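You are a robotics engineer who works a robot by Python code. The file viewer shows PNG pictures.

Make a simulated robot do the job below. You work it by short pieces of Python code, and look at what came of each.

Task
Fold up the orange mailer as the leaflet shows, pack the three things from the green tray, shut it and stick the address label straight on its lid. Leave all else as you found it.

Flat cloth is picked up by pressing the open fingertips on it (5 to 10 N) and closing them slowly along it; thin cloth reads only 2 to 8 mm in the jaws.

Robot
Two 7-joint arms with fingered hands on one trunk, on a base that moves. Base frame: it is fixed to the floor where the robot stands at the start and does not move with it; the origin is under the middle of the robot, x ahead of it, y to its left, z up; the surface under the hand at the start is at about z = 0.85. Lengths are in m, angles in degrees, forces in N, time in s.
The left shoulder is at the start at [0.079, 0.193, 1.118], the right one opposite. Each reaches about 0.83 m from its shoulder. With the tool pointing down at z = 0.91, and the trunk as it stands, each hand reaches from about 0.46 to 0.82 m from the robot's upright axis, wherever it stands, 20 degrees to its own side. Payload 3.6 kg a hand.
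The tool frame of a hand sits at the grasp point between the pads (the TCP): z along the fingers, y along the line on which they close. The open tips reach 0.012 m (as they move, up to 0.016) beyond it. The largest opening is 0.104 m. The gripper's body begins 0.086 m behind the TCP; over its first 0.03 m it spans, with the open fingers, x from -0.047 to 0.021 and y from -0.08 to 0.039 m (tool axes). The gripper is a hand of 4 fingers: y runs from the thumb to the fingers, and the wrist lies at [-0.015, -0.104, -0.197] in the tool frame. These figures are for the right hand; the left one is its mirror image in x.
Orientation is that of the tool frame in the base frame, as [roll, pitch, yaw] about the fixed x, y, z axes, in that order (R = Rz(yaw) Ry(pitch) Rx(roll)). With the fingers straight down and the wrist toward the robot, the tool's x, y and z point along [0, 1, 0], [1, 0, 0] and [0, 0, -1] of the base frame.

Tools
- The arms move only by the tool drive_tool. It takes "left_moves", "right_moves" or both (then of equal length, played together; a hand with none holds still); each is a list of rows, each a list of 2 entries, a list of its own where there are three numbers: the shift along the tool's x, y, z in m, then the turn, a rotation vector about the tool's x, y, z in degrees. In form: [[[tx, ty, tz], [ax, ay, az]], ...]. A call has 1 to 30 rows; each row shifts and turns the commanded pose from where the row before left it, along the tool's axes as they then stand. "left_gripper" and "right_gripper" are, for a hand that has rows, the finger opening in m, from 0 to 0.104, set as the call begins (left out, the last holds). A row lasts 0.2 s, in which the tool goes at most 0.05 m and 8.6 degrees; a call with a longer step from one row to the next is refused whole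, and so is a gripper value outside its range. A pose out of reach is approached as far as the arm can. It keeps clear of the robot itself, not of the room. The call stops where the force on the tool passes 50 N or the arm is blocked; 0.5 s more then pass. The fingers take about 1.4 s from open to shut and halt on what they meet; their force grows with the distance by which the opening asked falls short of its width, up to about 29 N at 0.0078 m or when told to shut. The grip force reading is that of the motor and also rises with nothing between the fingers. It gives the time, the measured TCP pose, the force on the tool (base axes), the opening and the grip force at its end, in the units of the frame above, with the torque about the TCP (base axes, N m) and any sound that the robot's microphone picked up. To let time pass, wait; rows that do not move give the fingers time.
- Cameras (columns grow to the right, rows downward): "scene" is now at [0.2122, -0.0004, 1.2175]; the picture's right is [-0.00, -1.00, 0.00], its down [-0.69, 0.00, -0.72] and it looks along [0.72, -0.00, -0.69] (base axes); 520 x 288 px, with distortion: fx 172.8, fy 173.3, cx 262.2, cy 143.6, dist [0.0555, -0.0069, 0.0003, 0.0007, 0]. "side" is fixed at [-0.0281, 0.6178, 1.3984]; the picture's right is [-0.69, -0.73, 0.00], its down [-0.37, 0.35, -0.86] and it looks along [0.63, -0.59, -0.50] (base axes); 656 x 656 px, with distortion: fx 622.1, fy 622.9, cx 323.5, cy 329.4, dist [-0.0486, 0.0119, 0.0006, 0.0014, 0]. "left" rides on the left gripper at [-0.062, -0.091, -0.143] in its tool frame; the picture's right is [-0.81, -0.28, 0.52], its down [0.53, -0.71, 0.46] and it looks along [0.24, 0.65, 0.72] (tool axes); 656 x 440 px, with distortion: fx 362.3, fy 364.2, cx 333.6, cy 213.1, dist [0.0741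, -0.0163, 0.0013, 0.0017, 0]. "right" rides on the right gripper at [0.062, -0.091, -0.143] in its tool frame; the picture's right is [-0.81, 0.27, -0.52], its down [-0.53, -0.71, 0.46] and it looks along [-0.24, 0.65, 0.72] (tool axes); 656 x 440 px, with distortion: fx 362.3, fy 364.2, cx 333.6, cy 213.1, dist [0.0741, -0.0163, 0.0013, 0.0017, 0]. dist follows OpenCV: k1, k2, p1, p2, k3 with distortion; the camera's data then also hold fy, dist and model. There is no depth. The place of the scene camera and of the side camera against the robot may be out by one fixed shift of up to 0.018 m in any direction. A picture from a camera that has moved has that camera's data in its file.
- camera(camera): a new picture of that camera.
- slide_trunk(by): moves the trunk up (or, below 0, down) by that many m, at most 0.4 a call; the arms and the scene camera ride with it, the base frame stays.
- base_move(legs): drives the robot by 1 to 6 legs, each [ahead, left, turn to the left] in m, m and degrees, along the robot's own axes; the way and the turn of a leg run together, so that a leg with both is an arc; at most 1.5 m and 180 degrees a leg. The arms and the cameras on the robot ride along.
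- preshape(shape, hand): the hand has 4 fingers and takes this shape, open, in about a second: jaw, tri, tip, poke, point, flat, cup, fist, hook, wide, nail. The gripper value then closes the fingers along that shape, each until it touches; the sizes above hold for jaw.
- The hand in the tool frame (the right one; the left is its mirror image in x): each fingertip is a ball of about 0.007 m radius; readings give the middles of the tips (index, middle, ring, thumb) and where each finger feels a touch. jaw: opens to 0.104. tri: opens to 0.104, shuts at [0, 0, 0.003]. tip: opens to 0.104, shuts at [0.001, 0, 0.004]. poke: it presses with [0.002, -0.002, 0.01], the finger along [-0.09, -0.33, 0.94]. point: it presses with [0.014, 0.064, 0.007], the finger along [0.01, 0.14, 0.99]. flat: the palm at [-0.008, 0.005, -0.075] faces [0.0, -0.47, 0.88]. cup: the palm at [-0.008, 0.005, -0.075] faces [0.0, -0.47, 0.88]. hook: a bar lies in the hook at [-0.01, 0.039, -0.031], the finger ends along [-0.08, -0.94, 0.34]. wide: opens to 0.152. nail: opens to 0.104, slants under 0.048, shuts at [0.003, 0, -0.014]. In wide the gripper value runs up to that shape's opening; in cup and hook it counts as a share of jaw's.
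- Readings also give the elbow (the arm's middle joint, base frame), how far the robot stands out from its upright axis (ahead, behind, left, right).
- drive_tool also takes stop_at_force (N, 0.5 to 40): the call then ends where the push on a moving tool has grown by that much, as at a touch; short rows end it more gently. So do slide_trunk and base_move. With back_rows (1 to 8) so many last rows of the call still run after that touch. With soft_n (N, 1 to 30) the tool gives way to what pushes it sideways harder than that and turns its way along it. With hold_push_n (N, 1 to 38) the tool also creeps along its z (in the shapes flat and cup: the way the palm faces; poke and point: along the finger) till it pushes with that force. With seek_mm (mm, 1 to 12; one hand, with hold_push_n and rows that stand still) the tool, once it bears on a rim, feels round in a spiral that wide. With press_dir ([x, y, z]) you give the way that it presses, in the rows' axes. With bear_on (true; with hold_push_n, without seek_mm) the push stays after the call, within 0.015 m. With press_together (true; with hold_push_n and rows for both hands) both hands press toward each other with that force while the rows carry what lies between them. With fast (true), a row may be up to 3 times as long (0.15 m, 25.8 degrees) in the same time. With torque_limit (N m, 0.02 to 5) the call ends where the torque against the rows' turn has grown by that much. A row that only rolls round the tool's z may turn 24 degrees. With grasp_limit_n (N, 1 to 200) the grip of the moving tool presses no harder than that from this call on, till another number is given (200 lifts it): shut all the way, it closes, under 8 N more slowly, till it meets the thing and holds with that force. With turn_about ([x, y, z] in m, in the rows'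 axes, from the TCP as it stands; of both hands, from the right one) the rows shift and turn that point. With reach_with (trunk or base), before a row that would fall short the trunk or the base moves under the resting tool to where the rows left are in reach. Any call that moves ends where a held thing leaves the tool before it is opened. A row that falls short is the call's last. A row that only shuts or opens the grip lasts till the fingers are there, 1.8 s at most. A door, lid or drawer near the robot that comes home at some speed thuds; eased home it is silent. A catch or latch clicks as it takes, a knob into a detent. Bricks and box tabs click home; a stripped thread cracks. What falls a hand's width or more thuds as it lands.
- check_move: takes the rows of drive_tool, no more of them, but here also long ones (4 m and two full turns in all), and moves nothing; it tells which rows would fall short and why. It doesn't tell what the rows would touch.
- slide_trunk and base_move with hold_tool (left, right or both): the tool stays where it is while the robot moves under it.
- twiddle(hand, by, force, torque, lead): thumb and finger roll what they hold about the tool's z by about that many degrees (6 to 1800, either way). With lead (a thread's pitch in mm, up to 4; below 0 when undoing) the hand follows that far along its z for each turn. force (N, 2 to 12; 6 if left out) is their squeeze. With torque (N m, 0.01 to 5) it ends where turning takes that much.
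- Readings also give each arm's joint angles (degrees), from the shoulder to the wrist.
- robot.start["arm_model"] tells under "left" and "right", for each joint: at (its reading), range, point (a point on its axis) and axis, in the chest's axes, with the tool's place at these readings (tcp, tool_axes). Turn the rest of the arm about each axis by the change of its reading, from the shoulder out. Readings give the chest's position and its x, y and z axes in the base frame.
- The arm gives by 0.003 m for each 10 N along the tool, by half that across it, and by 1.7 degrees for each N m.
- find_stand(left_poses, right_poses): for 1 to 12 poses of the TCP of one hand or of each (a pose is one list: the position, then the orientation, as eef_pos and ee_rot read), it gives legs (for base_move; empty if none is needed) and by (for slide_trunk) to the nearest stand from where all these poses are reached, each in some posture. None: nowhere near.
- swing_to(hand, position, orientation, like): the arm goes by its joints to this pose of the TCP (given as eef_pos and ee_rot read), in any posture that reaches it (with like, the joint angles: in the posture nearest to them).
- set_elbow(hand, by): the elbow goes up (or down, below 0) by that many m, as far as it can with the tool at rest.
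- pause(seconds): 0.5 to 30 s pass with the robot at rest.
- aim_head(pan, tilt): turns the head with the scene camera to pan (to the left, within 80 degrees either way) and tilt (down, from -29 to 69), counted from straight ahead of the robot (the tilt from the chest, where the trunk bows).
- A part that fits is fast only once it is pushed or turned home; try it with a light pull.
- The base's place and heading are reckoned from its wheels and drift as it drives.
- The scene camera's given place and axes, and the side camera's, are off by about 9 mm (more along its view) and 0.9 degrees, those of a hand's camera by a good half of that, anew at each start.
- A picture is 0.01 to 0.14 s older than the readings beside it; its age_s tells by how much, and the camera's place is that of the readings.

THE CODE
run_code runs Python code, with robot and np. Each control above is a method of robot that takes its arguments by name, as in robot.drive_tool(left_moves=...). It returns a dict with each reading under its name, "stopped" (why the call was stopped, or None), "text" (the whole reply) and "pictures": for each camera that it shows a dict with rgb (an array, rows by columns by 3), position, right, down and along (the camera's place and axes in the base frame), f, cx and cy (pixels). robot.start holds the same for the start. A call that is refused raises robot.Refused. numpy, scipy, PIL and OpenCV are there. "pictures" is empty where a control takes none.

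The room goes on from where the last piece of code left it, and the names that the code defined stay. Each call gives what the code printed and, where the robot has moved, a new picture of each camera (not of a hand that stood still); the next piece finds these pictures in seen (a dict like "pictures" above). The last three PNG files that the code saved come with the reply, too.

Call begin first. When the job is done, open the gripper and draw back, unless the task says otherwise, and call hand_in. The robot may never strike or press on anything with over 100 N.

Request:
begin()

```text
The code runs in /workdir/runs/start0.
time: 0.0
left_eef_pos: [0.5697, 0.0889, 1.1353]
left_ee_rot: [-179.9, 0.1, 90.2]
left_wrist_force: [-0.5, 0.1, 0.0]
left_moment: [-0.02, -0.02, 0.0]
left_gripper_width: 0.1034
left_grip_force: 0.1
left_shape: jaw
left_fingertips: [[-0.006, 0.058, 0.0034], [0.0112, 0.0596, 0.0038], [0.0287, 0.0599, 0.0007], [-0.0003, -0.0593, 0.0027]]
left_joint angles: [120.3, 22.2, -45.4, 94.1, 53.0, -115.2, 49.2]
left_elbow: [0.3749, 0.2941, 1.1286]
right_eef_pos: [0.3739, -0.3091, 1.0166]
right_ee_rot: [-180.0, 0.0, 89.9]
right_wrist_force: [-0.6, -0.3, 0.3]
right_moment: [0.01, -0.03, 0.0]
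right_gripper_width: 0.1038
right_grip_force: 0.1
right_shape: jaw
right_fingertips: [[0.0056, 0.058, 0.0032], [-0.0109, 0.0594, 0.0041], [-0.0281, 0.0586, 0.0], [-0.0003, -0.0585, 0.0021]]
right_joint angles: [18.8, 78.9, 44.0, 142.3, 80.6, -91.8, 44.0]
right_elbow: [0.0873, -0.5051, 1.075]
trunk travel left (down, up): [-0.35, 0.186]
robot x, y, heading: [0.0025, -0.0017, -0.1]
stands out: [0.647, 0.273, 0.367, 0.574]
chest position: [0.0617, -0.0006, 1.1275]
chest axes: [[0.8515, 0.0, -0.5243], [0.0, 1.0, 0.0], [0.5243, 0.0, 0.8515]]
head pan, tilt: [-0.2, 43.6]
at 0 s; pictures: scene, right, left, side
```

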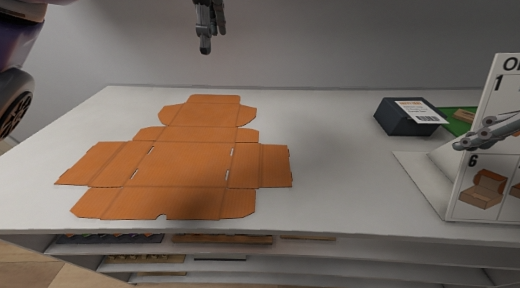

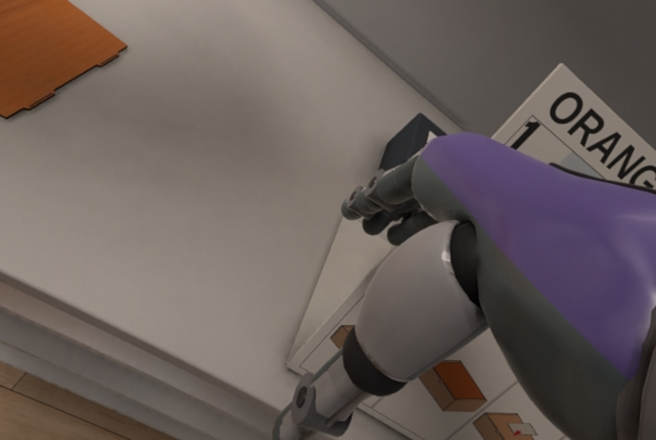

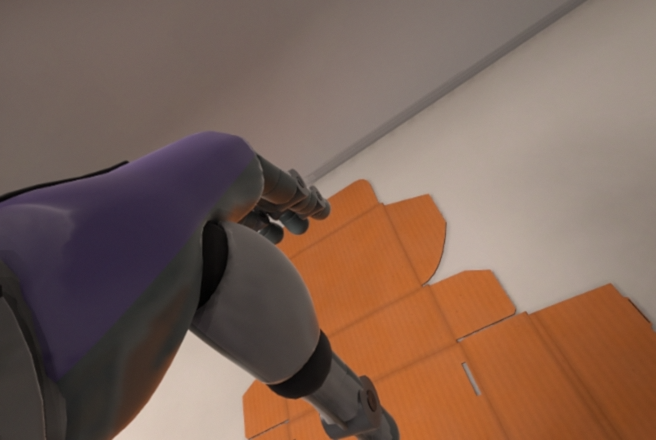

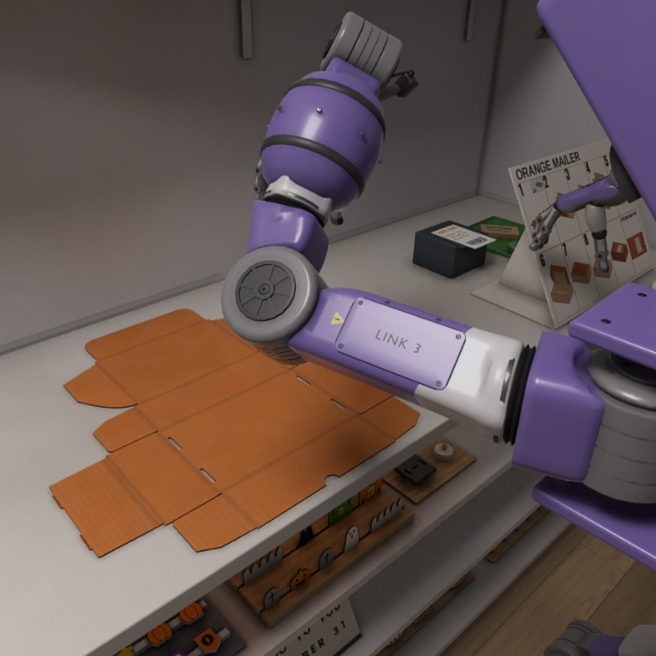

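```python
import json, cv2
from PIL import Image
print(robot.start.keys())
print(robot.start['arm_model'])
for k,v in robot.start['pictures'].items():
    print(k,{a:b for a,b in v.items() if a!='rgb'})
print([m for m in dir(robot) if not m.startswith('_')])
def save(name,rgb,scale=1,box=None):
    im=Image.fromarray(rgb)
    if box: im=im.crop(box)
    im=im.resize((int(im.width*scale),int(im.height*scale)),Image.BICUBIC)
    im.save(name)
P=robot.start['pictures']
save('a.png',P['scene']['rgb'],3)
save('b.png',P['side']['rgb'],4,(400,120,656,340))
import time
```

```text
dict_keys(['stopped', 'text', 'time', 'left_eef_pos', 'left_ee_rot', 'left_wrist_force', 'left_moment', 'left_gripper_width', 'left_grip_force', 'left_shape', 'left_fingertips', 'left_joint angles', 'left_elbow', 'right_eef_pos', 'right_ee_rot', 'right_wrist_force', 'right_moment', 'right_gripper_width', 'right_grip_force', 'right_shape', 'right_fingertips', 'right_joint angles', 'right_elbow', 'trunk travel left (down, up)', 'robot x, y, heading', 'stands out', 'chest position', 'chest axes', 'head pan, tilt', 'pictures', 'arm_model'])
{'left': {'at': [120.27, 22.2, -45.36, 94.12, 53.0, -115.17, 49.16], 'range': [[-66.0, 170.0], [-23.0, 147.0], [-147.0, 147.0], [2.0, 144.0], [-164.0, 164.0], [-115.0, 115.0], [-172.0, 172.0]], 'point': [[0.02, 0.1246, 0.0], [0.02, 0.1926, 0.0], [0.0948, 0.228, 0.0437], [0.2659, 0.2913, 0.1673], [0.2724, 0.2379, 0.2476], [0.2373, 0.1039, 0.386], [0.2885, 0.1039, 0.3659]], 'axis': [[0.0, -1.0, 0.0], [-0.5041, 0.0, 0.8636], [-0.7996, -0.3779, -0.4667], [0.588, -0.6506, -0.4806], [0.1791, 0.6842, -0.707], [-0.2761, -0.6548, -0.7036], [-0.9308, -0.0003, 0.3655]], 'slides': [False, False, False, False, False, False, False], 'tcp': [0.4296, 0.0889, 0.2726], 'tool_axes': [[-0.0007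, 1.0, -0.001], [0.8521, 0.0011, 0.5235], [0.5235, -0.0005, -0.8521]]}, 'right': {'at': [18.83, 78.92, 43.99, 142.27, 80.6, -91.79, 43.97], 'range': [[-66.0, 170.0], [-23.0, 147.0], [-147.0, 147.0], [2.0, 144.0], [-164.0, 164.0], [-115.0, 115.0], [-172.0, 172.0]], 'point': [[0.02, -0.1246, 0.0], [0.02, -0.1926, 0.0], [0.0258, -0.2845, -0.017], [0.0528, -0.5027, -0.0312], [0.086, -0.4593, 0.0486], [0.1316, -0.3233, 0.1819], [0.1828, -0.3233, 0.1619]], 'axis': [[0.0, -1.0, 0.0], [-0.9465, 0.0, -0.3228], [0.0621, -0.9814, -0.1819], [-0.8853, -0.1383, 0.444], [0.2329, 0.6945, 0.6808], [0.2525, -0.7192, 0.6473], [0.9314, -0.0005, -0.3639]], 'slides': [False, False, False, False, False, False, False], 'tcp': [0.324, -0.3084, 0.0688], 'tool_axes': [[0.0003, 1.0, -0.0008], [0.8512, 0.0002, 0.5248], [0.5248, -0.0008, -0.8512]]}}
scene {'position': array([ 2.1220e-01, -4.0000e-04,  1.2175e+00]), 'right': array([-0.0043, -1.    ,  0.    ]), 'down': array([-0.6898,  0.0029, -0.724 ]), 'along': array([ 0.724 , -0.0031, -0.6898]), 'f': 172.8, 'cx': 262.2, 'cy': 143.6, 'fy': 173.3, 'dist': array([ 0.0555, -0.0069,  0.0003,  0.0007,  0.    ]), 'model': 'radial', 'age_s': 0.045}
right {'position': array([ 0.2823, -0.2457,  1.1604]), 'right': array([ 0.2745, -0.8097,  0.5187]), 'down': array([-0.7133, -0.5332, -0.4549]), 'along': array([ 0.6448, -0.245 , -0.724 ]), 'f': 362.3, 'cx': 333.6, 'cy': 213.1, 'fy': 364.2, 'dist': array([ 0.0741, -0.0163,  0.0013,  0.0017,  0.    ]), 'model': 'radial', 'age_s': 0.024}
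left {'position': array([0.4804, 0.026 , 1.2771]), 'right': array([-0.2736, -0.8111, -0.5169]), 'down': array([-0.715 ,  0.531 , -0.4547]), 'along': array([ 0.6433,  0.2453, -0.7253]), 'f': 362.3, 'cx': 333.6, 'cy': 213.1, 'fy': 364.2, 'dist': array([ 0.0741, -0.0163,  0.0013,  0.0017,  0.    ]), 'model': 'radial', 'age_s': 0.044}
side {'position': array([-0.0281,  0.6178,  1.3984]), 'right': array([-0.6857, -0.7279,  0.    ]), 'down': array([-0.3671,  0.3458, -0.8635]), 'along': array([ 0.6285, -0.5921, -0.5043]), 'f': 622.1, 'cx': 323.5, 'cy': 329.4, 'fy': 622.9, 'dist': array([-0.0486,  0.0119,  0.0006,  0.0014,  0.    ]), 'model': 'radial', 'age_s': 0.049}
['Refused', 'start']
at 0 s; pictures: a.png, b.png
```

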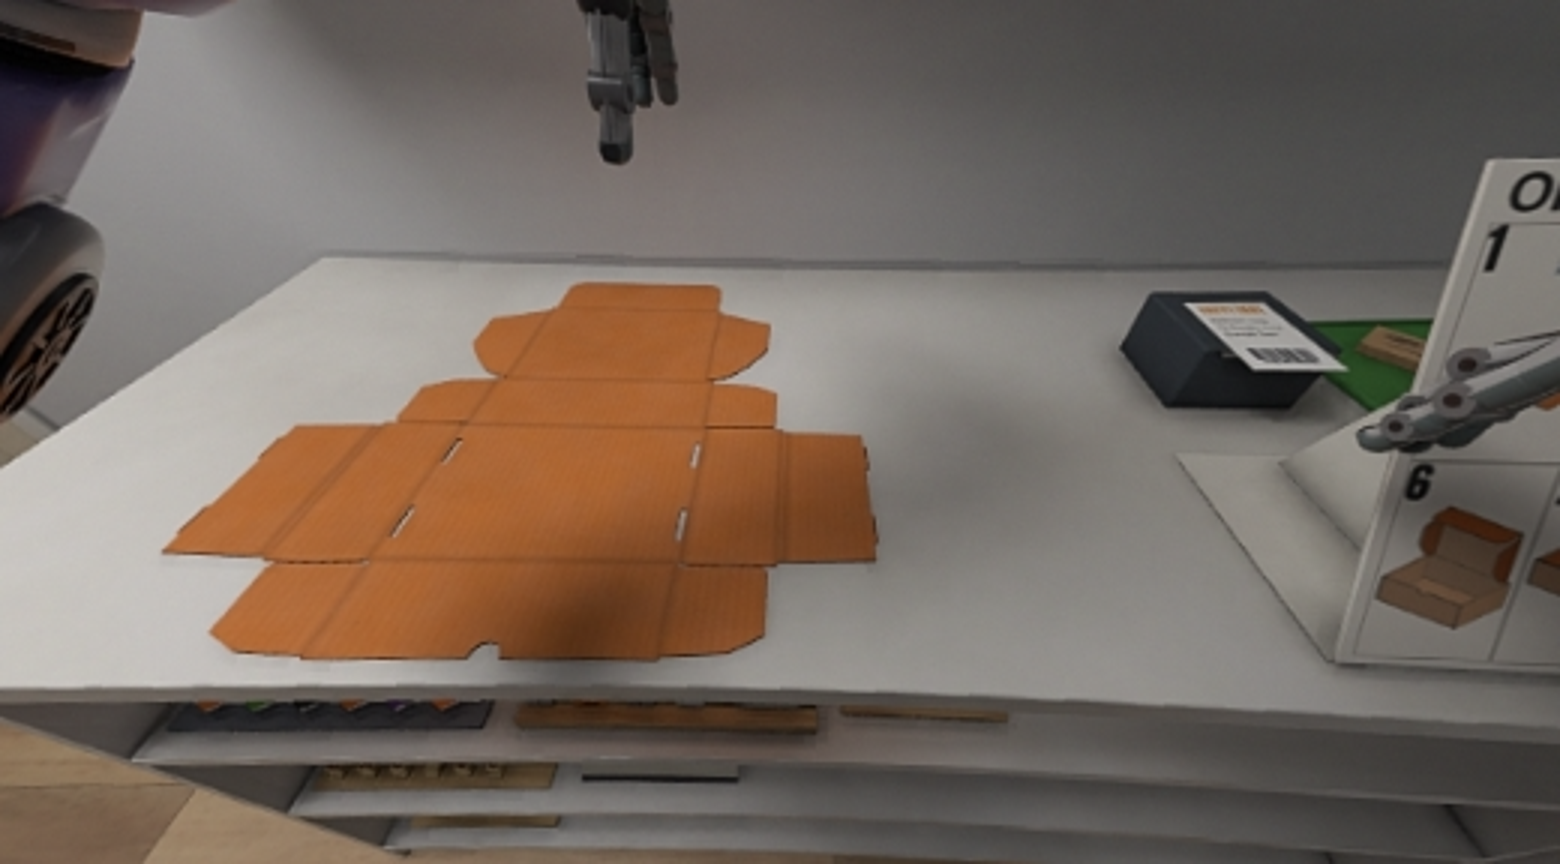

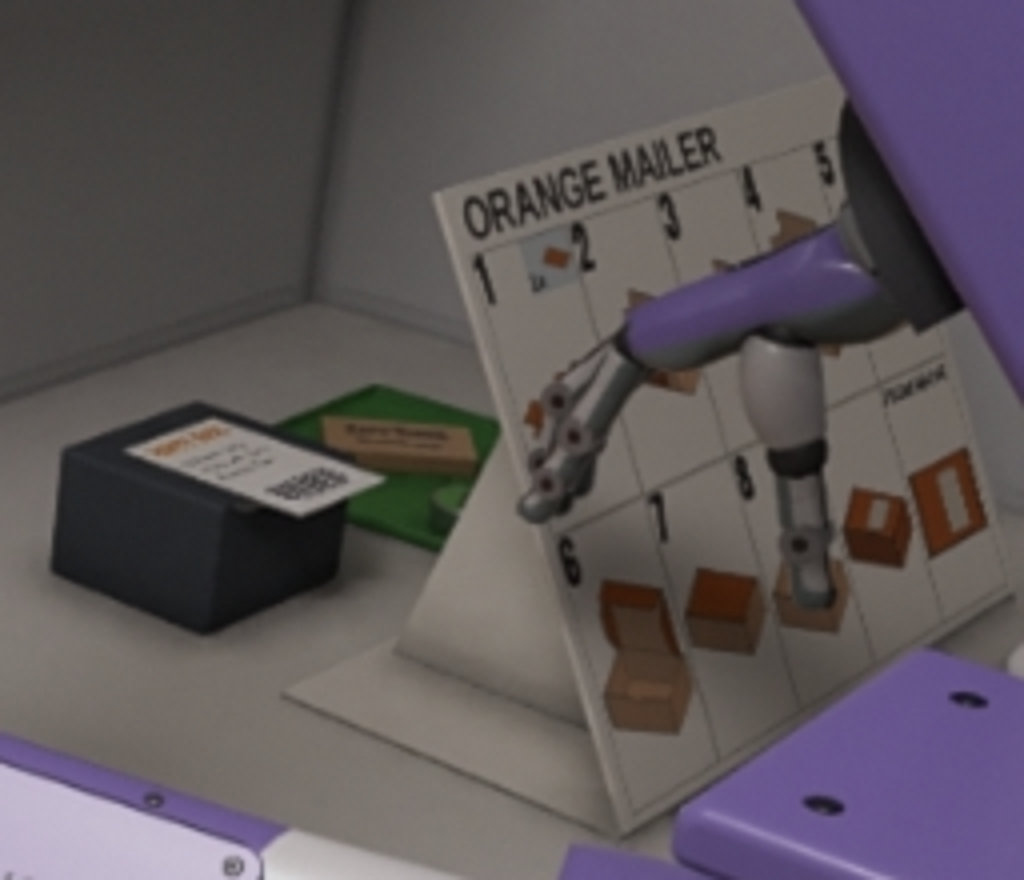

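```python
lib = r'''
import numpy as np, cv2, json, time
from PIL import Image, ImageDraw
from scipy.spatial.transform import Rotation as Ro, Slerp
np.set_printoptions(precision=4,suppress=True,linewidth=160)
A=lambda *a: np.array(a[0] if len(a)==1 else a,float)
def unit(v): v=np.array(v,float); return v/np.linalg.norm(v)
def save(name,rgb,scale=1,box=None):
    im=Image.fromarray(rgb)
    if box: im=im.crop(box)
    im=im.resize((int(im.width*scale),int(im.height*scale)),Image.BICUBIC)
    im.save(name)
def Kof(c): return np.array([[c['f'],0,c['cx']],[0,c.get('fy',c['f']),c['cy']],[0,0,1.]])
def Rof(c): return np.array([c['right'],c['down'],c['along']],float)
def ray(c,u,v):
    p=cv2.undistortPointsIter(np.array([[[u,v]]],float),Kof(c),np.array(c['dist'],float),None,None,(3,50,1e-9))[0,0]
    return np.array(c['position'],float),unit(Rof(c).T@np.array([p[0],p[1],1.]))
def onz(c,u,v,z=0.85):
    o,d=ray(c,u,v); return o+d*(z-o[2])/d[2]
def onplane(c,u,v,p0,n):
    o,d=ray(c,u,v); n=A(n); return o+d*((A(p0)-o)@n)/(d@n)
def proj(c,X):
    X=np.atleast_2d(np.array(X,float)); Y=(X-np.array(c['position']))@Rof(c).T
    x=Y[:,0]/Y[:,2]; y=Y[:,1]/Y[:,2]; k1,k2,p1,p2,k3=c['dist']; r2=x*x+y*y
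    s=1+k1*r2+k2*r2**2+k3*r2**3
    xd=x*s+2*p1*x*y+p2*(r2+2*x*x); yd=y*s+p1*(r2+2*y*y)+2*p2*x*y
    out=np.stack([c['f']*xd+c['cx'],c.get('fy',c['f'])*yd+c['cy']],1)
    out[(Y[:,2]<=0.01)|(r2>4.5)]=np.nan
    return out
def tri(obs):
    M=np.zeros((3,3)); b=np.zeros(3); rs=[]
    for c,u,v in obs:
        o,d=ray(c,u,v); Q=np.eye(3)-np.outer(d,d); M+=Q; b+=Q@o; rs.append((o,Q))
    X=np.linalg.solve(M,b); return X,[round(float(np.linalg.norm(Q@(X-o))),4) for o,Q in rs]
def ortho(c,x0,x1,y0,y1,z=0.85,res=0.0005):
    # top view: up = +x, left = +y
    xs=np.arange(x1,x0,-res); ys=np.arange(y1,y0,-res)
    XX,YY=np.meshgrid(xs,ys,indexing='ij'); pts=np.stack([XX.ravel(),YY.ravel(),np.full(XX.size,z)],1)
    uv=np.nan_to_num(proj(c,pts),nan=-10).reshape(len(xs),len(ys),2).astype(np.float32)
    return cv2.remap(c['rgb'],uv[...,0],uv[...,1],cv2.INTER_CUBIC)
def orthog(name,c,x0,x1,y0,y1,z=0.85,res=0.0005,step=0.05,gain=1.0):
    im=Image.fromarray(np.clip(ortho(c,x0,x1,y0,y1,z,res)*float(gain),0,255).astype(np.uint8)); d=ImageDraw.Draw(im)
    for x in np.arange(np.ceil(x0/step)*step,x1,step):
        for y in np.arange(np.ceil(y0/step)*step,y1,step):
            u=(y1-y)/res; v=(x1-x)/res; d.line([u-3,v,u+3,v],fill=(0,255,255)); d.line([u,v-3,u,v+3],fill=(0,255,255))
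        d.text((2,(x1-x)/res-5),'%.2f'%x,fill=(255,255,0))
    for y in np.arange(np.ceil(y0/step)*step,y1,step): d.text(((y1-y)/res-12,2),'%.2f'%y,fill=(255,255,0))
    im.save(name)
def rpy2R(e): return Ro.from_euler('xyz',e,degrees=True).as_matrix()
def R2rpy(R): return Ro.from_matrix(R).as_euler('xyz',degrees=True)
def rot(axis,deg): return Ro.from_rotvec(unit(axis)*np.radians(deg)).as_matrix()
def Rzy(z,y):
    z=unit(z); y=A(y); y=unit(y-z*(y@z)); return np.stack([np.cross(y,z),y,z],1)
RD=Rzy([0,0,-1],[1,0,0])
'''
open('lib.py','w').write(lib); exec(lib)
c=P['scene']
for n,(u,v) in dict(leafBL=(1337/3,661/3),leafbaseback=(1176/3,454/3),darkFL=(1168/3,406/3),darkFR=(1290/3,407/3),darkBL=(1121/3,351/3),tableBL=(322/3,257/3),edgeF=(700/3,688/3)).items():
    print(n,onz(c,u,v))
orthog('a.png',P['scene'],0.3,1.0,-0.3,0.55,res=0.0008)
orthog('b.png',P['side'],0.3,1.0,-0.3,0.55,res=0.0008)
orthog('c.png',P['left'],0.3,1.0,-0.3,0.55,res=0.0008)
```

```text
leafBL [ 0.3718 -0.3725  0.85  ]
leafbaseback [ 0.5644 -0.3739  0.85  ]
darkFL [ 0.634 -0.403  0.85 ]
darkFR [ 0.6314 -0.5214  0.85  ]
darkBL [ 0.7339 -0.4013  0.85  ]
tableBL [0.9757 0.6893 0.85  ]
edgeF [0.349  0.0571 0.85  ]
at 0 s; pictures: a.png, b.png, c.png
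```

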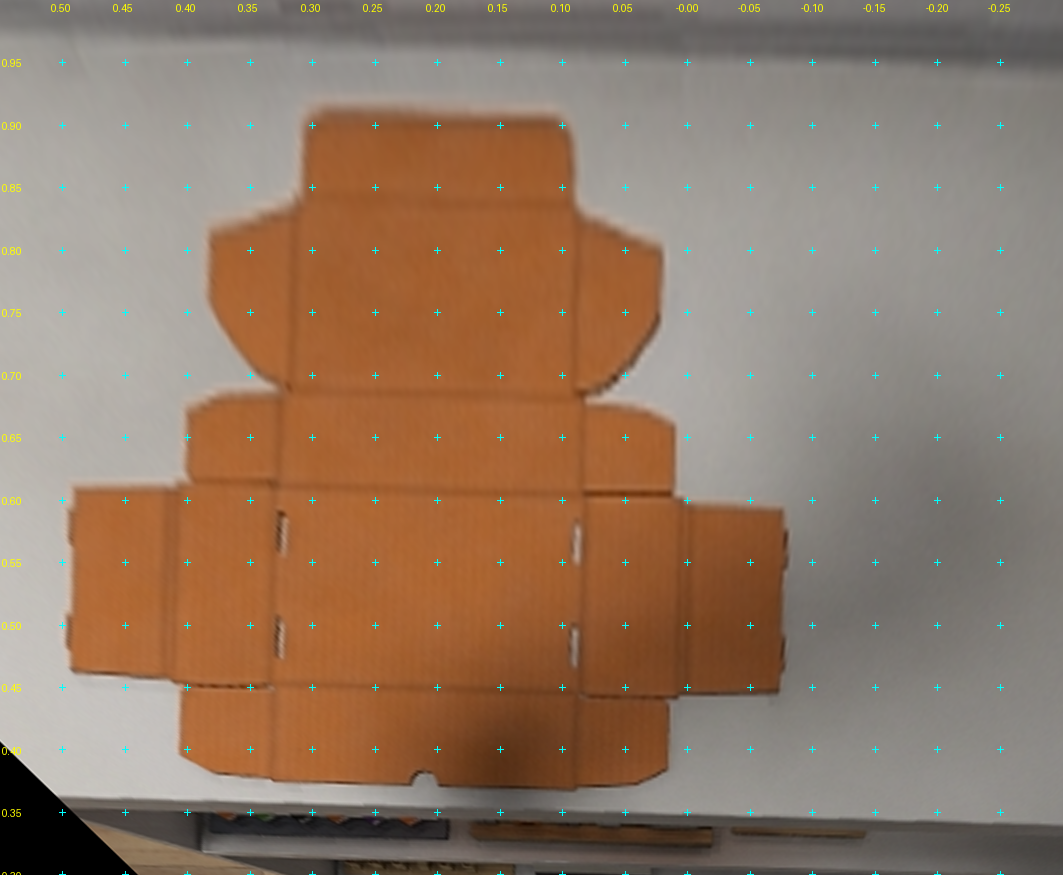

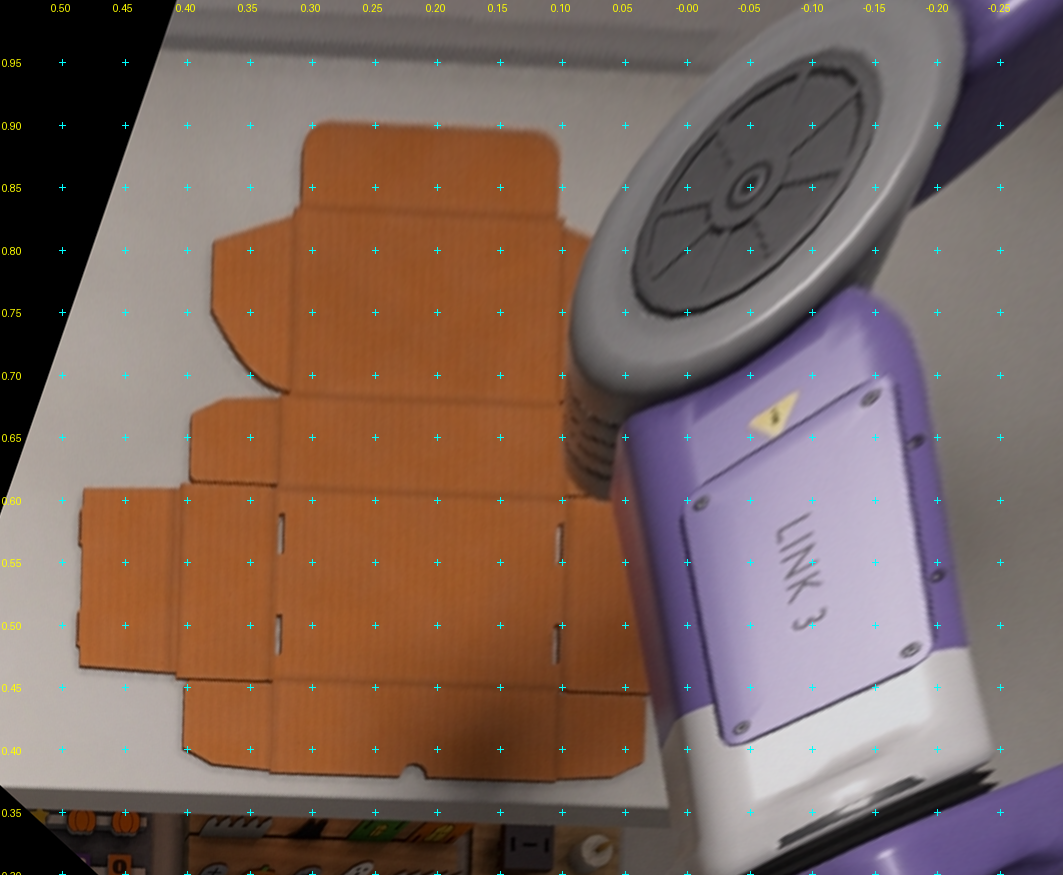

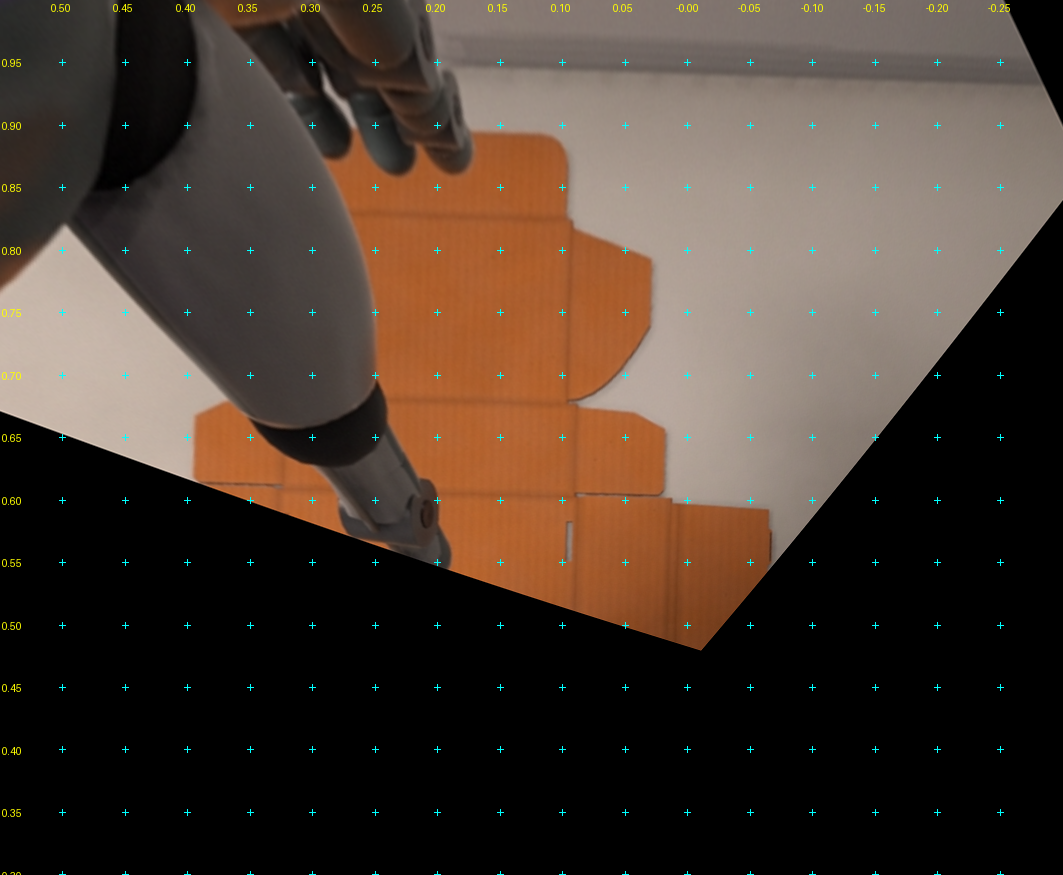

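```python
lib2 = r'''
S={'r':robot.start}
CMD={}
def pose(h,r=None):
    r=r or S['r']; return A(r[h+'_eef_pos']),rpy2R(r[h+'_ee_rot'])
def upd(r):
    if 'left_eef_pos' in r or 'right_eef_pos' in r:
        d=dict(S['r']); d.update(r)
        for k in list(d):
            if k not in r and ('touch' in k or 'sound' in k): d.pop(k)
        S['r']=d
    return r
STD=None
def rep(r,hs=('left','right')):
    print('t',r.get('time'),'stopped:',r.get('stopped'))
    for h in hs:
        if h+'_eef_pos' in r: print(' ',h,r[h+'_eef_pos'],r[h+'_ee_rot'],'F',r[h+'_wrist_force'],'M',r[h+'_moment'],'w',r[h+'_gripper_width'],'g',r[h+'_grip_force'])
    for k in r:
        if k not in robot.start and k not in('pictures',): print('  *',k,':',r[k])
def path_rows(p0,R0,wps,step=0.04,astep=7.5):
    # wps: list of (p,R) or (p,R,n)
    rows=[];p=A(p0);R=R0
    for w in wps:
        p1=A(w[0]); R1=w[1] if w[1] is not None else R
        rv=Ro.from_matrix(R.T@R1).as_rotvec()
        n=w[2] if len(w)>2 else max(1,int(np.ceil(max(np.linalg.norm(p1-p)/step,np.degrees(np.linalg.norm(rv))/astep)-1e-9)))
        dR=Ro.from_rotvec(rv/n).as_matrix(); dp=(p1-p)/n
        for i in range(n):
            rows.append([(R.T@dp).tolist(),np.degrees(rv/n).tolist()]); R=R@dR; p=p+dp
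    return rows
def nrows(p0,R0,p1,R1,step,astep):
    rv=Ro.from_matrix(R0.T@R1).as_rotvec()
    return max(1,int(np.ceil(max(np.linalg.norm(A(p1)-p0)/step,np.degrees(np.linalg.norm(rv))/astep)-1e-9)))
Z=[[0,0,0],[0,0,0]]
def go(h,p=None,R=None,g=None,step=0.04,astep=7.5,still=0,q=False,wps=None,**kw):
    p0,R0=pose(h)
    if wps is None: wps=[(p0 if p is None else A(p),R0 if R is None else R)]
    rows=path_rows(p0,R0,wps,step,astep)+[Z]*still
    while rows:
        a={h+'_moves':rows[:30]}; rows=rows[30:]
        if g is not None: a[h+'_gripper']=g
        r=upd(robot.drive_tool(**a,**kw))
        if r['stopped']: break
    if not q or r['stopped']: rep(r,(h,))
    return r
def rel(h,d,**kw): return go(h,pose(h)[0]+A(d),**kw)
def go2(wl,wr,gl=None,gr=None,step=0.04,astep=7.5,q=False,**kw):
    pl,Rl=pose('left'); pr,Rr=pose('right'); L=[];Rw=[]; a,b,c,d=pl,Rl,pr,Rr
    for x,y in zip(wl,wr):
        n=max(nrows(a,b,x[0],x[1],step,astep),nrows(c,d,y[0],y[1],step,astep))
        L.append((x[0],x[1],n)); Rw.append((y[0],y[1],n)); a,b,c,d=A(x[0]),x[1],A(y[0]),y[1]
    rl=path_rows(pl,Rl,L); rr=path_rows(pr,Rr,Rw)
    while rl:
        k=dict(left_moves=rl[:30],right_moves=rr[:30]); rl=rl[30:]; rr=rr[30:]
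        if gl is not None: k['left_gripper']=gl
        if gr is not None: k['right_gripper']=gr
        r=upd(robot.drive_tool(**k,**kw))
        if r['stopped']: break
    if not q or r['stopped']: rep(r)
    return r
def chk(h,wps):
    p0,R0=pose(h); rows=path_rows(p0,R0,[(w[0],w[1],1) for w in wps])
    r=robot.check_move(**{h+'_moves':rows}); print(r['text']); return r
def cam(n): return robot.camera(camera=n)['pictures'][n]
def shape(h,s): r=upd(robot.preshape(shape=s,hand=h)); return r
def head(p,t): return upd(robot.aim_head(pan=p,tilt=t))
def tips(h):
    p,R=pose(h); return p+A(S['r'][h+'_fingertips'])@R.T
'''
open('lib2.py','w').write(lib2); exec(lib2)
r=go('right',[0.42,-0.2,1.05])
print(r['text'])
r=head(-55,25)
print(r['text'])
save('a.png',cam('scene')['rgb'],3)
```

```text
t 1.3 stopped: None
  right [0.4207, -0.1992, 1.0502] [-179.9, 0.2, 90.0] F [1.0, -1.3, 0.5] M [0.01, 0.06, 0.0] w 0.1037 g 0.1
  * right joints allow a turn about the tool's z of : [100.0, -210.0]
time: 1.3
left_eef_pos: [0.5697, 0.0889, 1.1353]
left_ee_rot: [-179.9, 0.1, 90.2]
left_wrist_force: [0.6, 0.8, 0.2]
left_moment: [0.02, 0.02, 0.02]
left_gripper_width: 0.1034
left_grip_force: 0.0
left_shape: jaw
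left_fingertips: [[-0.006, 0.058, 0.0034], [0.0112, 0.0596, 0.0038], [0.0287, 0.0599, 0.0007], [-0.0003, -0.0593, 0.0027]]
left_joint angles: [120.3, 22.2, -45.4, 94.1, 53.0, -115.2, 49.2]
left_elbow: [0.3749, 0.2941, 1.1286]
right_eef_pos: [0.4207, -0.1992, 1.0502]
right_ee_rot: [-179.9, 0.2, 90.0]
right_wrist_force: [1.0, -1.3, 0.5]
right_moment: [0.01, 0.06, 0.0]
right_gripper_width: 0.1037
right_grip_force: 0.1
right_shape: jaw
right_fingertips: [[0.0056, 0.058, 0.0032], [-0.0109, 0.0594, 0.0041], [-0.0281, 0.0586, 0.0], [-0.0003, -0.0585, 0.0021]]
right_joint angles: [11.5, 119.4, 43.1, 137.8, 87.9, -67.1, 71.1]
right_elbow: [0.1583, -0.4537, 1.2698]
right joints allow a turn about the tool's z of: [100.0, -210.0]
trunk travel left (down, up): [-0.35, 0.186]
robot x, y, heading: [0.0025, -0.0017, -0.1]
stands out: [0.647, 0.273, 0.367, 0.527]
chest position: [0.0617, -0.0006, 1.1275]
chest axes: [[0.8515, 0.0, -0.5243], [0.0, 1.0, 0.0001], [0.5243, -0.0001, 0.8515]]
head pan, tilt: [-0.2, 43.6]
time: 2.9
left_eef_pos: [0.5697, 0.0889, 1.1353]
left_ee_rot: [-179.9, 0.1, 90.2]
left_wrist_force: [0.0, 0.4, 0.9]
left_moment: [0.0, 0.01, 0.03]
left_gripper_width: 0.1034
left_grip_force: 0.1
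left_shape: jaw
left_fingertips: [[-0.006, 0.058, 0.0034], [0.0112, 0.0596, 0.0038], [0.0287, 0.0599, 0.0007], [-0.0003, -0.0593, 0.0027]]
left_joint angles: [120.3, 22.2, -45.4, 94.1, 53.0, -115.2, 49.2]
left_elbow: [0.3749, 0.2941, 1.1286]
right_eef_pos: [0.4207, -0.1994, 1.0502]
right_ee_rot: [180.0, 0.1, 90.0]
right_wrist_force: [-0.6, -0.3, 0.0]
right_moment: [0.02, 0.02, 0.01]
right_gripper_width: 0.1037
right_grip_force: 0.1
right_shape: jaw
right_fingertips: [[0.0056, 0.058, 0.0032], [-0.0109, 0.0594, 0.0041], [-0.0281, 0.0586, 0.0], [-0.0003, -0.0585, 0.0021]]
right_joint angles: [11.6, 119.2, 43.1, 137.9, 87.7, -67.1, 71.0]
right_elbow: [0.1556, -0.4561, 1.2683]
trunk travel left (down, up): [-0.35, 0.186]
robot x, y, heading: [0.0025, -0.0017, -0.1]
stands out: [0.647, 0.273, 0.367, 0.527]
chest position: [0.0617, -0.0006, 1.1275]
chest axes: [[0.8515, 0.0, -0.5243], [0.0, 1.0, 0.0], [0.5243, 0.0, 0.8515]]
head pan, tilt: [-54.9, 25.0]
at 3 s; pictures: scene, right, side, a.png
```

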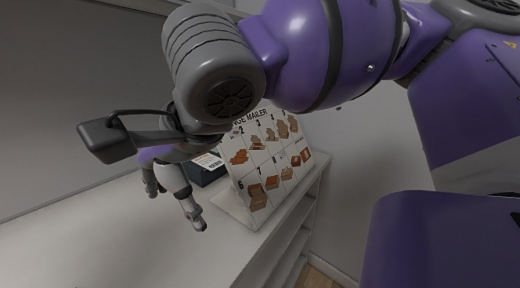

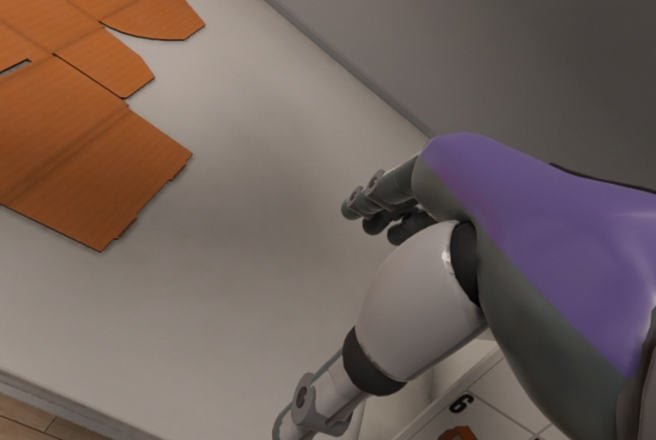

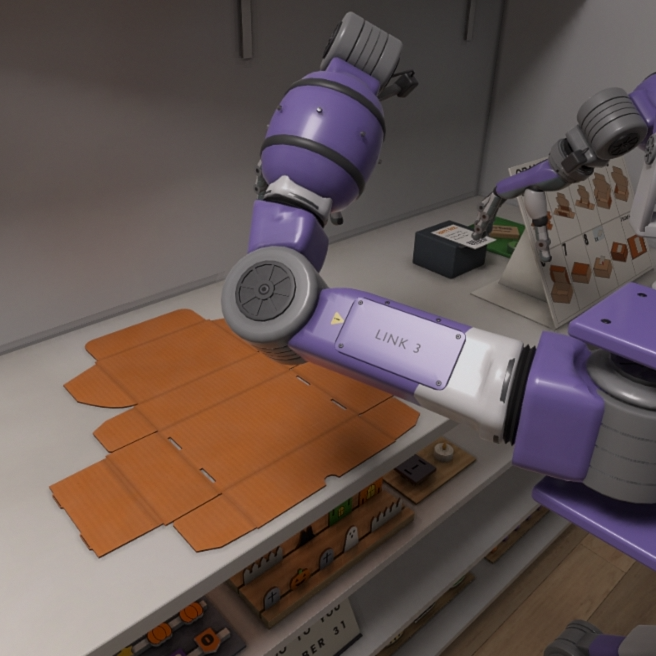

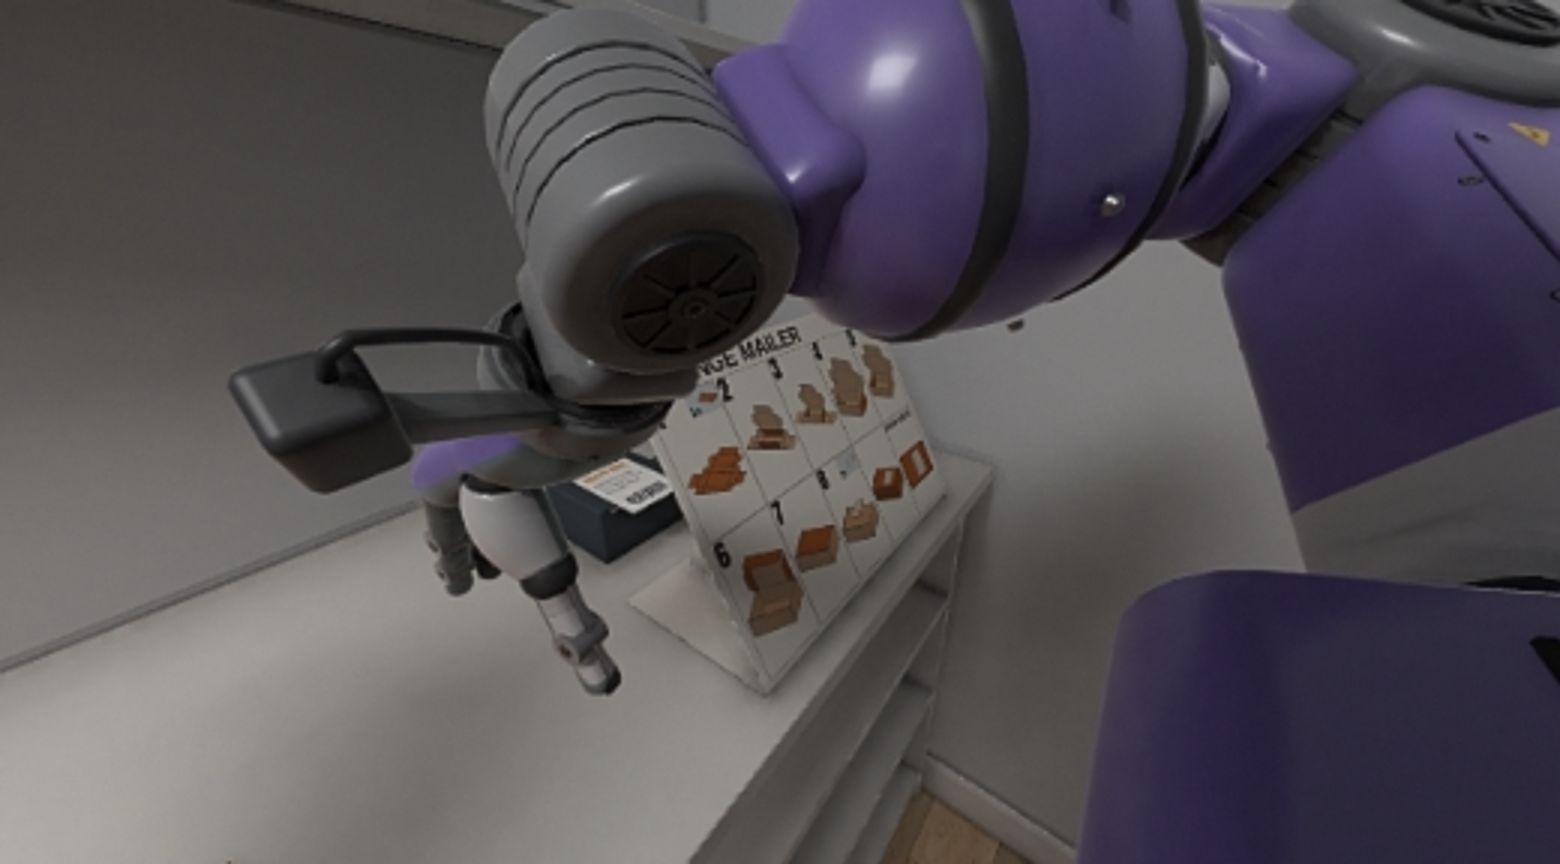

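```python
c1=seen['scene']; 
print('TL',tri([(P['scene'],1487/3,159/3),(P['side'],400+435/4,120+193/4)]))
print('BL',tri([(P['scene'],1337/3,661/3),(P['side'],400+622/4,120+836/4),(c1,765/3,692/3)]))
print('BR',onz(c1,950/3,497/3), 'tablecorner',onz(c1,995/3,465/3))
ims=[]
for p,t in [(80,20),(0,-20),(-80,45),(80,55)]:
    head(p,t); ims.append(cam('scene')['rgb'])
save('a.png',np.vstack([np.hstack(ims[:2]),np.hstack(ims[2:])]),1.5)
```

```text
TL (array([ 0.5543, -0.4012,  1.0959]), [0.0132, 0.0132])
BL (array([ 0.3855, -0.3694,  0.8331]), [0.0175, 0.0116, 0.0064])
BR [ 0.3529 -0.759   0.85  ] tablecorner [ 0.3272 -0.8941  0.85  ]
at 12 s; pictures: scene, side, a.png
```

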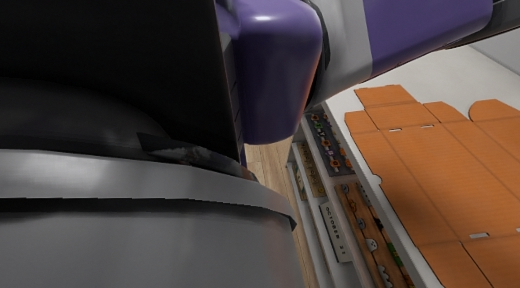

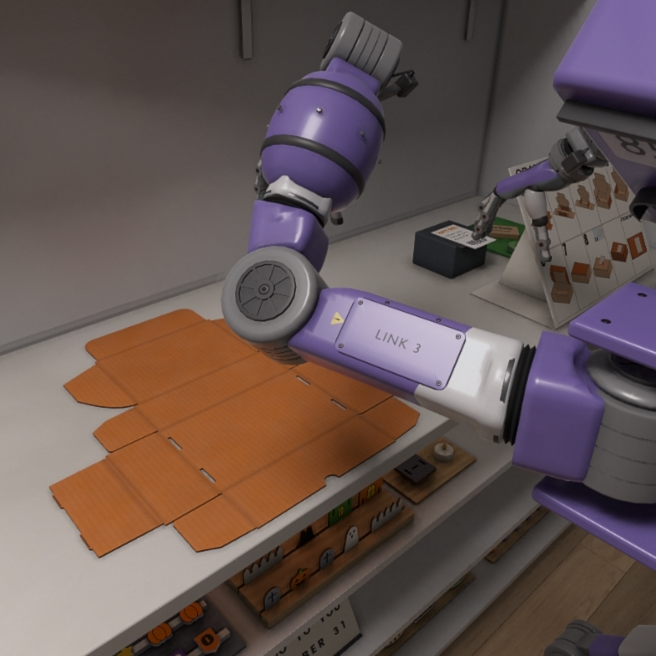

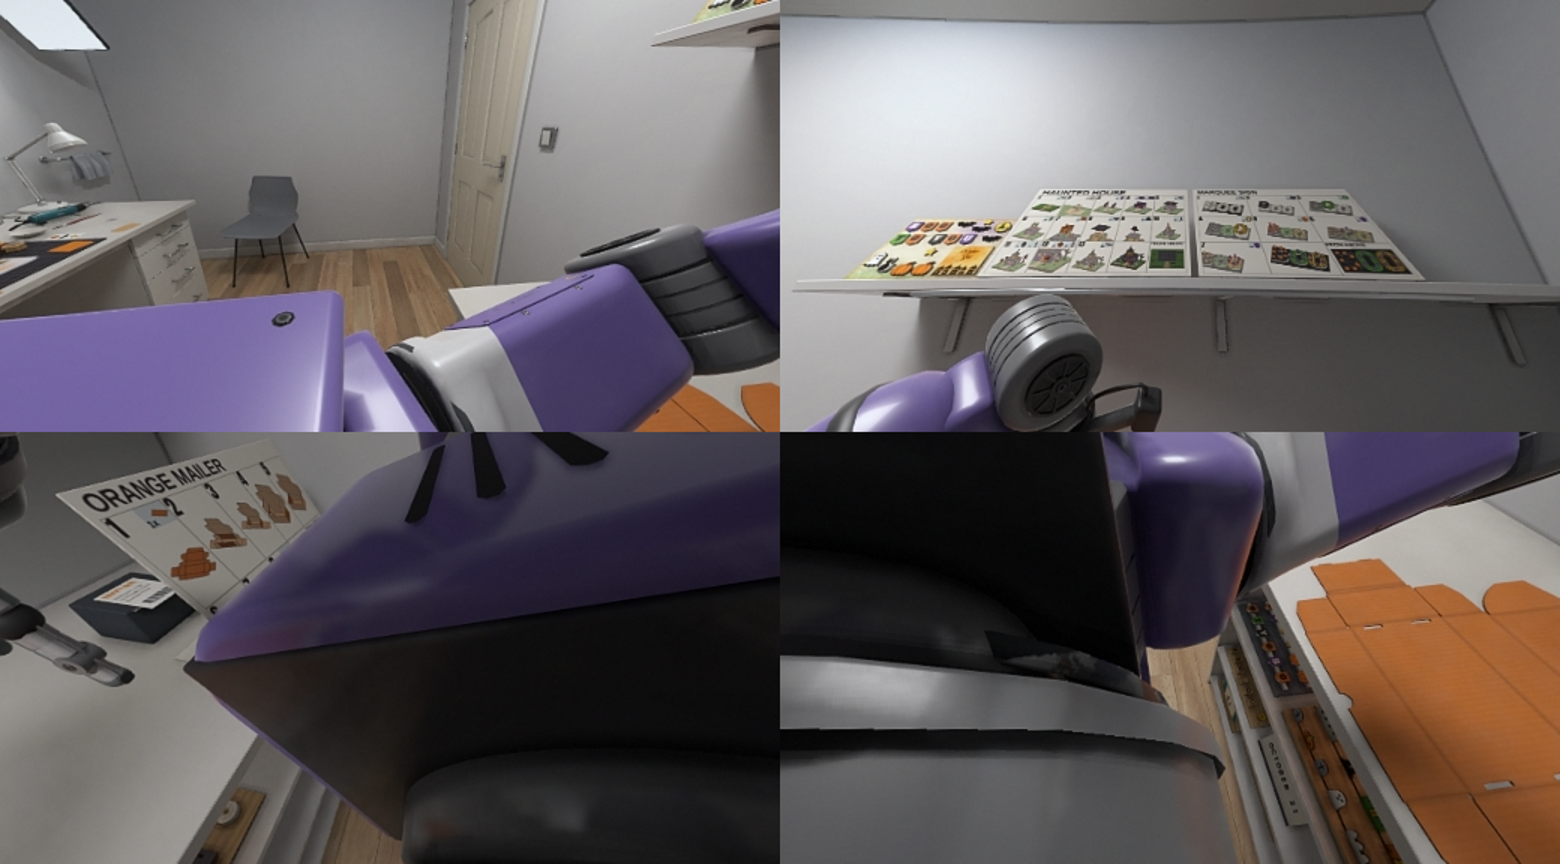

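```python
head(-20,35)
CAMT={}
for h in ('left','right'):
    c=robot.start['pictures'][h]; p,R=pose(h,robot.start)
    CAMT[h]=(R.T@(c['position']-p), Rof(c)@R)
print(CAMT)
def campose(h,pos,look,roll=0):
    al=unit(A(look)-A(pos)); ri=unit(np.cross(al,[0,0,1])); do=np.cross(al,ri)
    Rc=(rot(al,roll)@np.stack([ri,do,al],1))
    R=Rc@CAMT[h][1]
    U,_,Vt=np.linalg.svd(R); R=U@Vt
    return A(pos)-R@CAMT[h][0],R
for roll in (-40,-20,0):
    p,R=campose('right',[0.2,-0.42,1.15],[0.45,-0.66,1.0],roll)
    print(p,R2rpy(R),'wrist',p+R@A(-0.015,-0.104,-0.197))
    chk('right',[(p,R)])
```

```text
{'left': (array([-0.0628, -0.0898, -0.1415]), array([[-0.8092, -0.2755,  0.5188],
       [ 0.5343, -0.7123,  0.455 ],
       [ 0.2443,  0.6454,  0.7237]])), 'right': (array([ 0.0632, -0.0917, -0.1438]), array([[-0.8092,  0.2759, -0.5187],
       [-0.5344, -0.7124,  0.4549],
       [-0.2439,  0.6452,  0.724 ]]))}
[ 0.2951 -0.5435  1.0563] [155.9659   0.2725  61.7063] wrist [ 0.1341 -0.4731  1.194 ]
right hand would fall short: row 1 (row 1: joint 4 at its end (1 is at the shoulder); short by 0.286 m and 29.0 degrees; another posture of the arm reaches the last pose; with reach_with the robot looks for a place from which the rows are in reach)
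right fingertips at the last pose, as now bent (base frame): [[0.345, -0.564, 1.076], [0.338, -0.579, 1.076], [0.329, -0.594, 1.079], [0.248, -0.518, 1.029]]
[ 0.3001 -0.5347  1.0504] [152.1807 -17.6848  54.2736] wrist [ 0.1202 -0.4699  1.1656]
right hand would fall short: row 1 (row 1: joint 4 at its end (1 is at the shoulder); short by 0.298 m and 43.0 degrees; another posture of the arm reaches the last pose; with reach_with the robot looks for a place from which the rows are in reach)
right fingertips at the last pose, as now bent (base frame): [[0.341, -0.567, 1.074], [0.333, -0.581, 1.069], [0.321, -0.593, 1.067], [0.263, -0.497, 1.022]]
[ 0.3073 -0.5256  1.0479] [150.5886 -35.9701  46.9884] wrist [ 0.1137 -0.4585  1.1367]
right hand would fall short: row 1 (row 1: joint 4 at its end (1 is at the shoulder); short by 0.298 m and 59.0 degrees; another posture of the arm reaches the last pose; with reach_with the robot looks for a place from which the rows are in reach)
right fingertips at the last pose, as now bent (base frame): [[0.338, -0.568, 1.071], [0.329, -0.579, 1.061], [0.317, -0.589, 1.054], [0.282, -0.478, 1.022]]
at 14 s; pictures: scene, side
```

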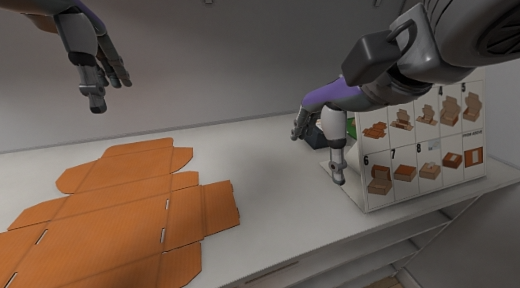

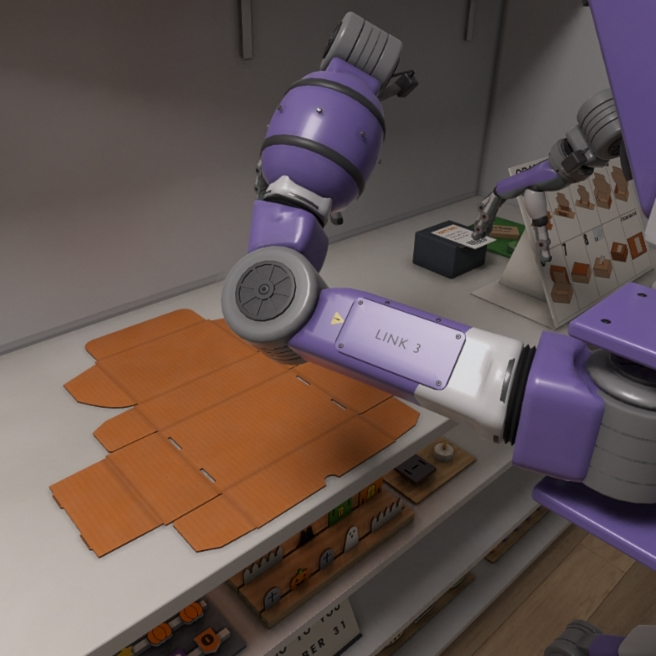

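```python
r=upd(robot.base_move(legs=[[-0.25,0,0],[0,-0.2,0]])); rep(r); print(r['robot x, y, heading'])
p,R=campose('right',[0.16,-0.48,1.17],[0.45,-0.70,0.95],-30)
print(p,R2rpy(R))
chk('right',[(p,R)])
```

```text
t 18.5 stopped: None
  left [0.322, -0.1085, 1.1354] [-179.9, 0.1, 90.2] F [0.4, 0.5, -0.3] M [-0.02, 0.03, -0.02] w 0.1034 g 0.1
  right [0.1721, -0.3974, 1.0498] [180.0, 0.1, 90.1] F [-0.3, -0.4, 0.2] M [-0.01, 0.02, -0.01] w 0.1037 g 0.0
[-0.2492, -0.1989, -0.0]
[ 0.2589 -0.5784  1.0533] [161.5031 -10.1369  63.2715]
every row is in reach
right fingertips at the last pose, as now bent (base frame): [[0.31, -0.601, 1.07], [0.303, -0.616, 1.066], [0.295, -0.631, 1.067], [0.211, -0.55, 1.033]]
at 18 s; pictures: scene, right, left, side
```

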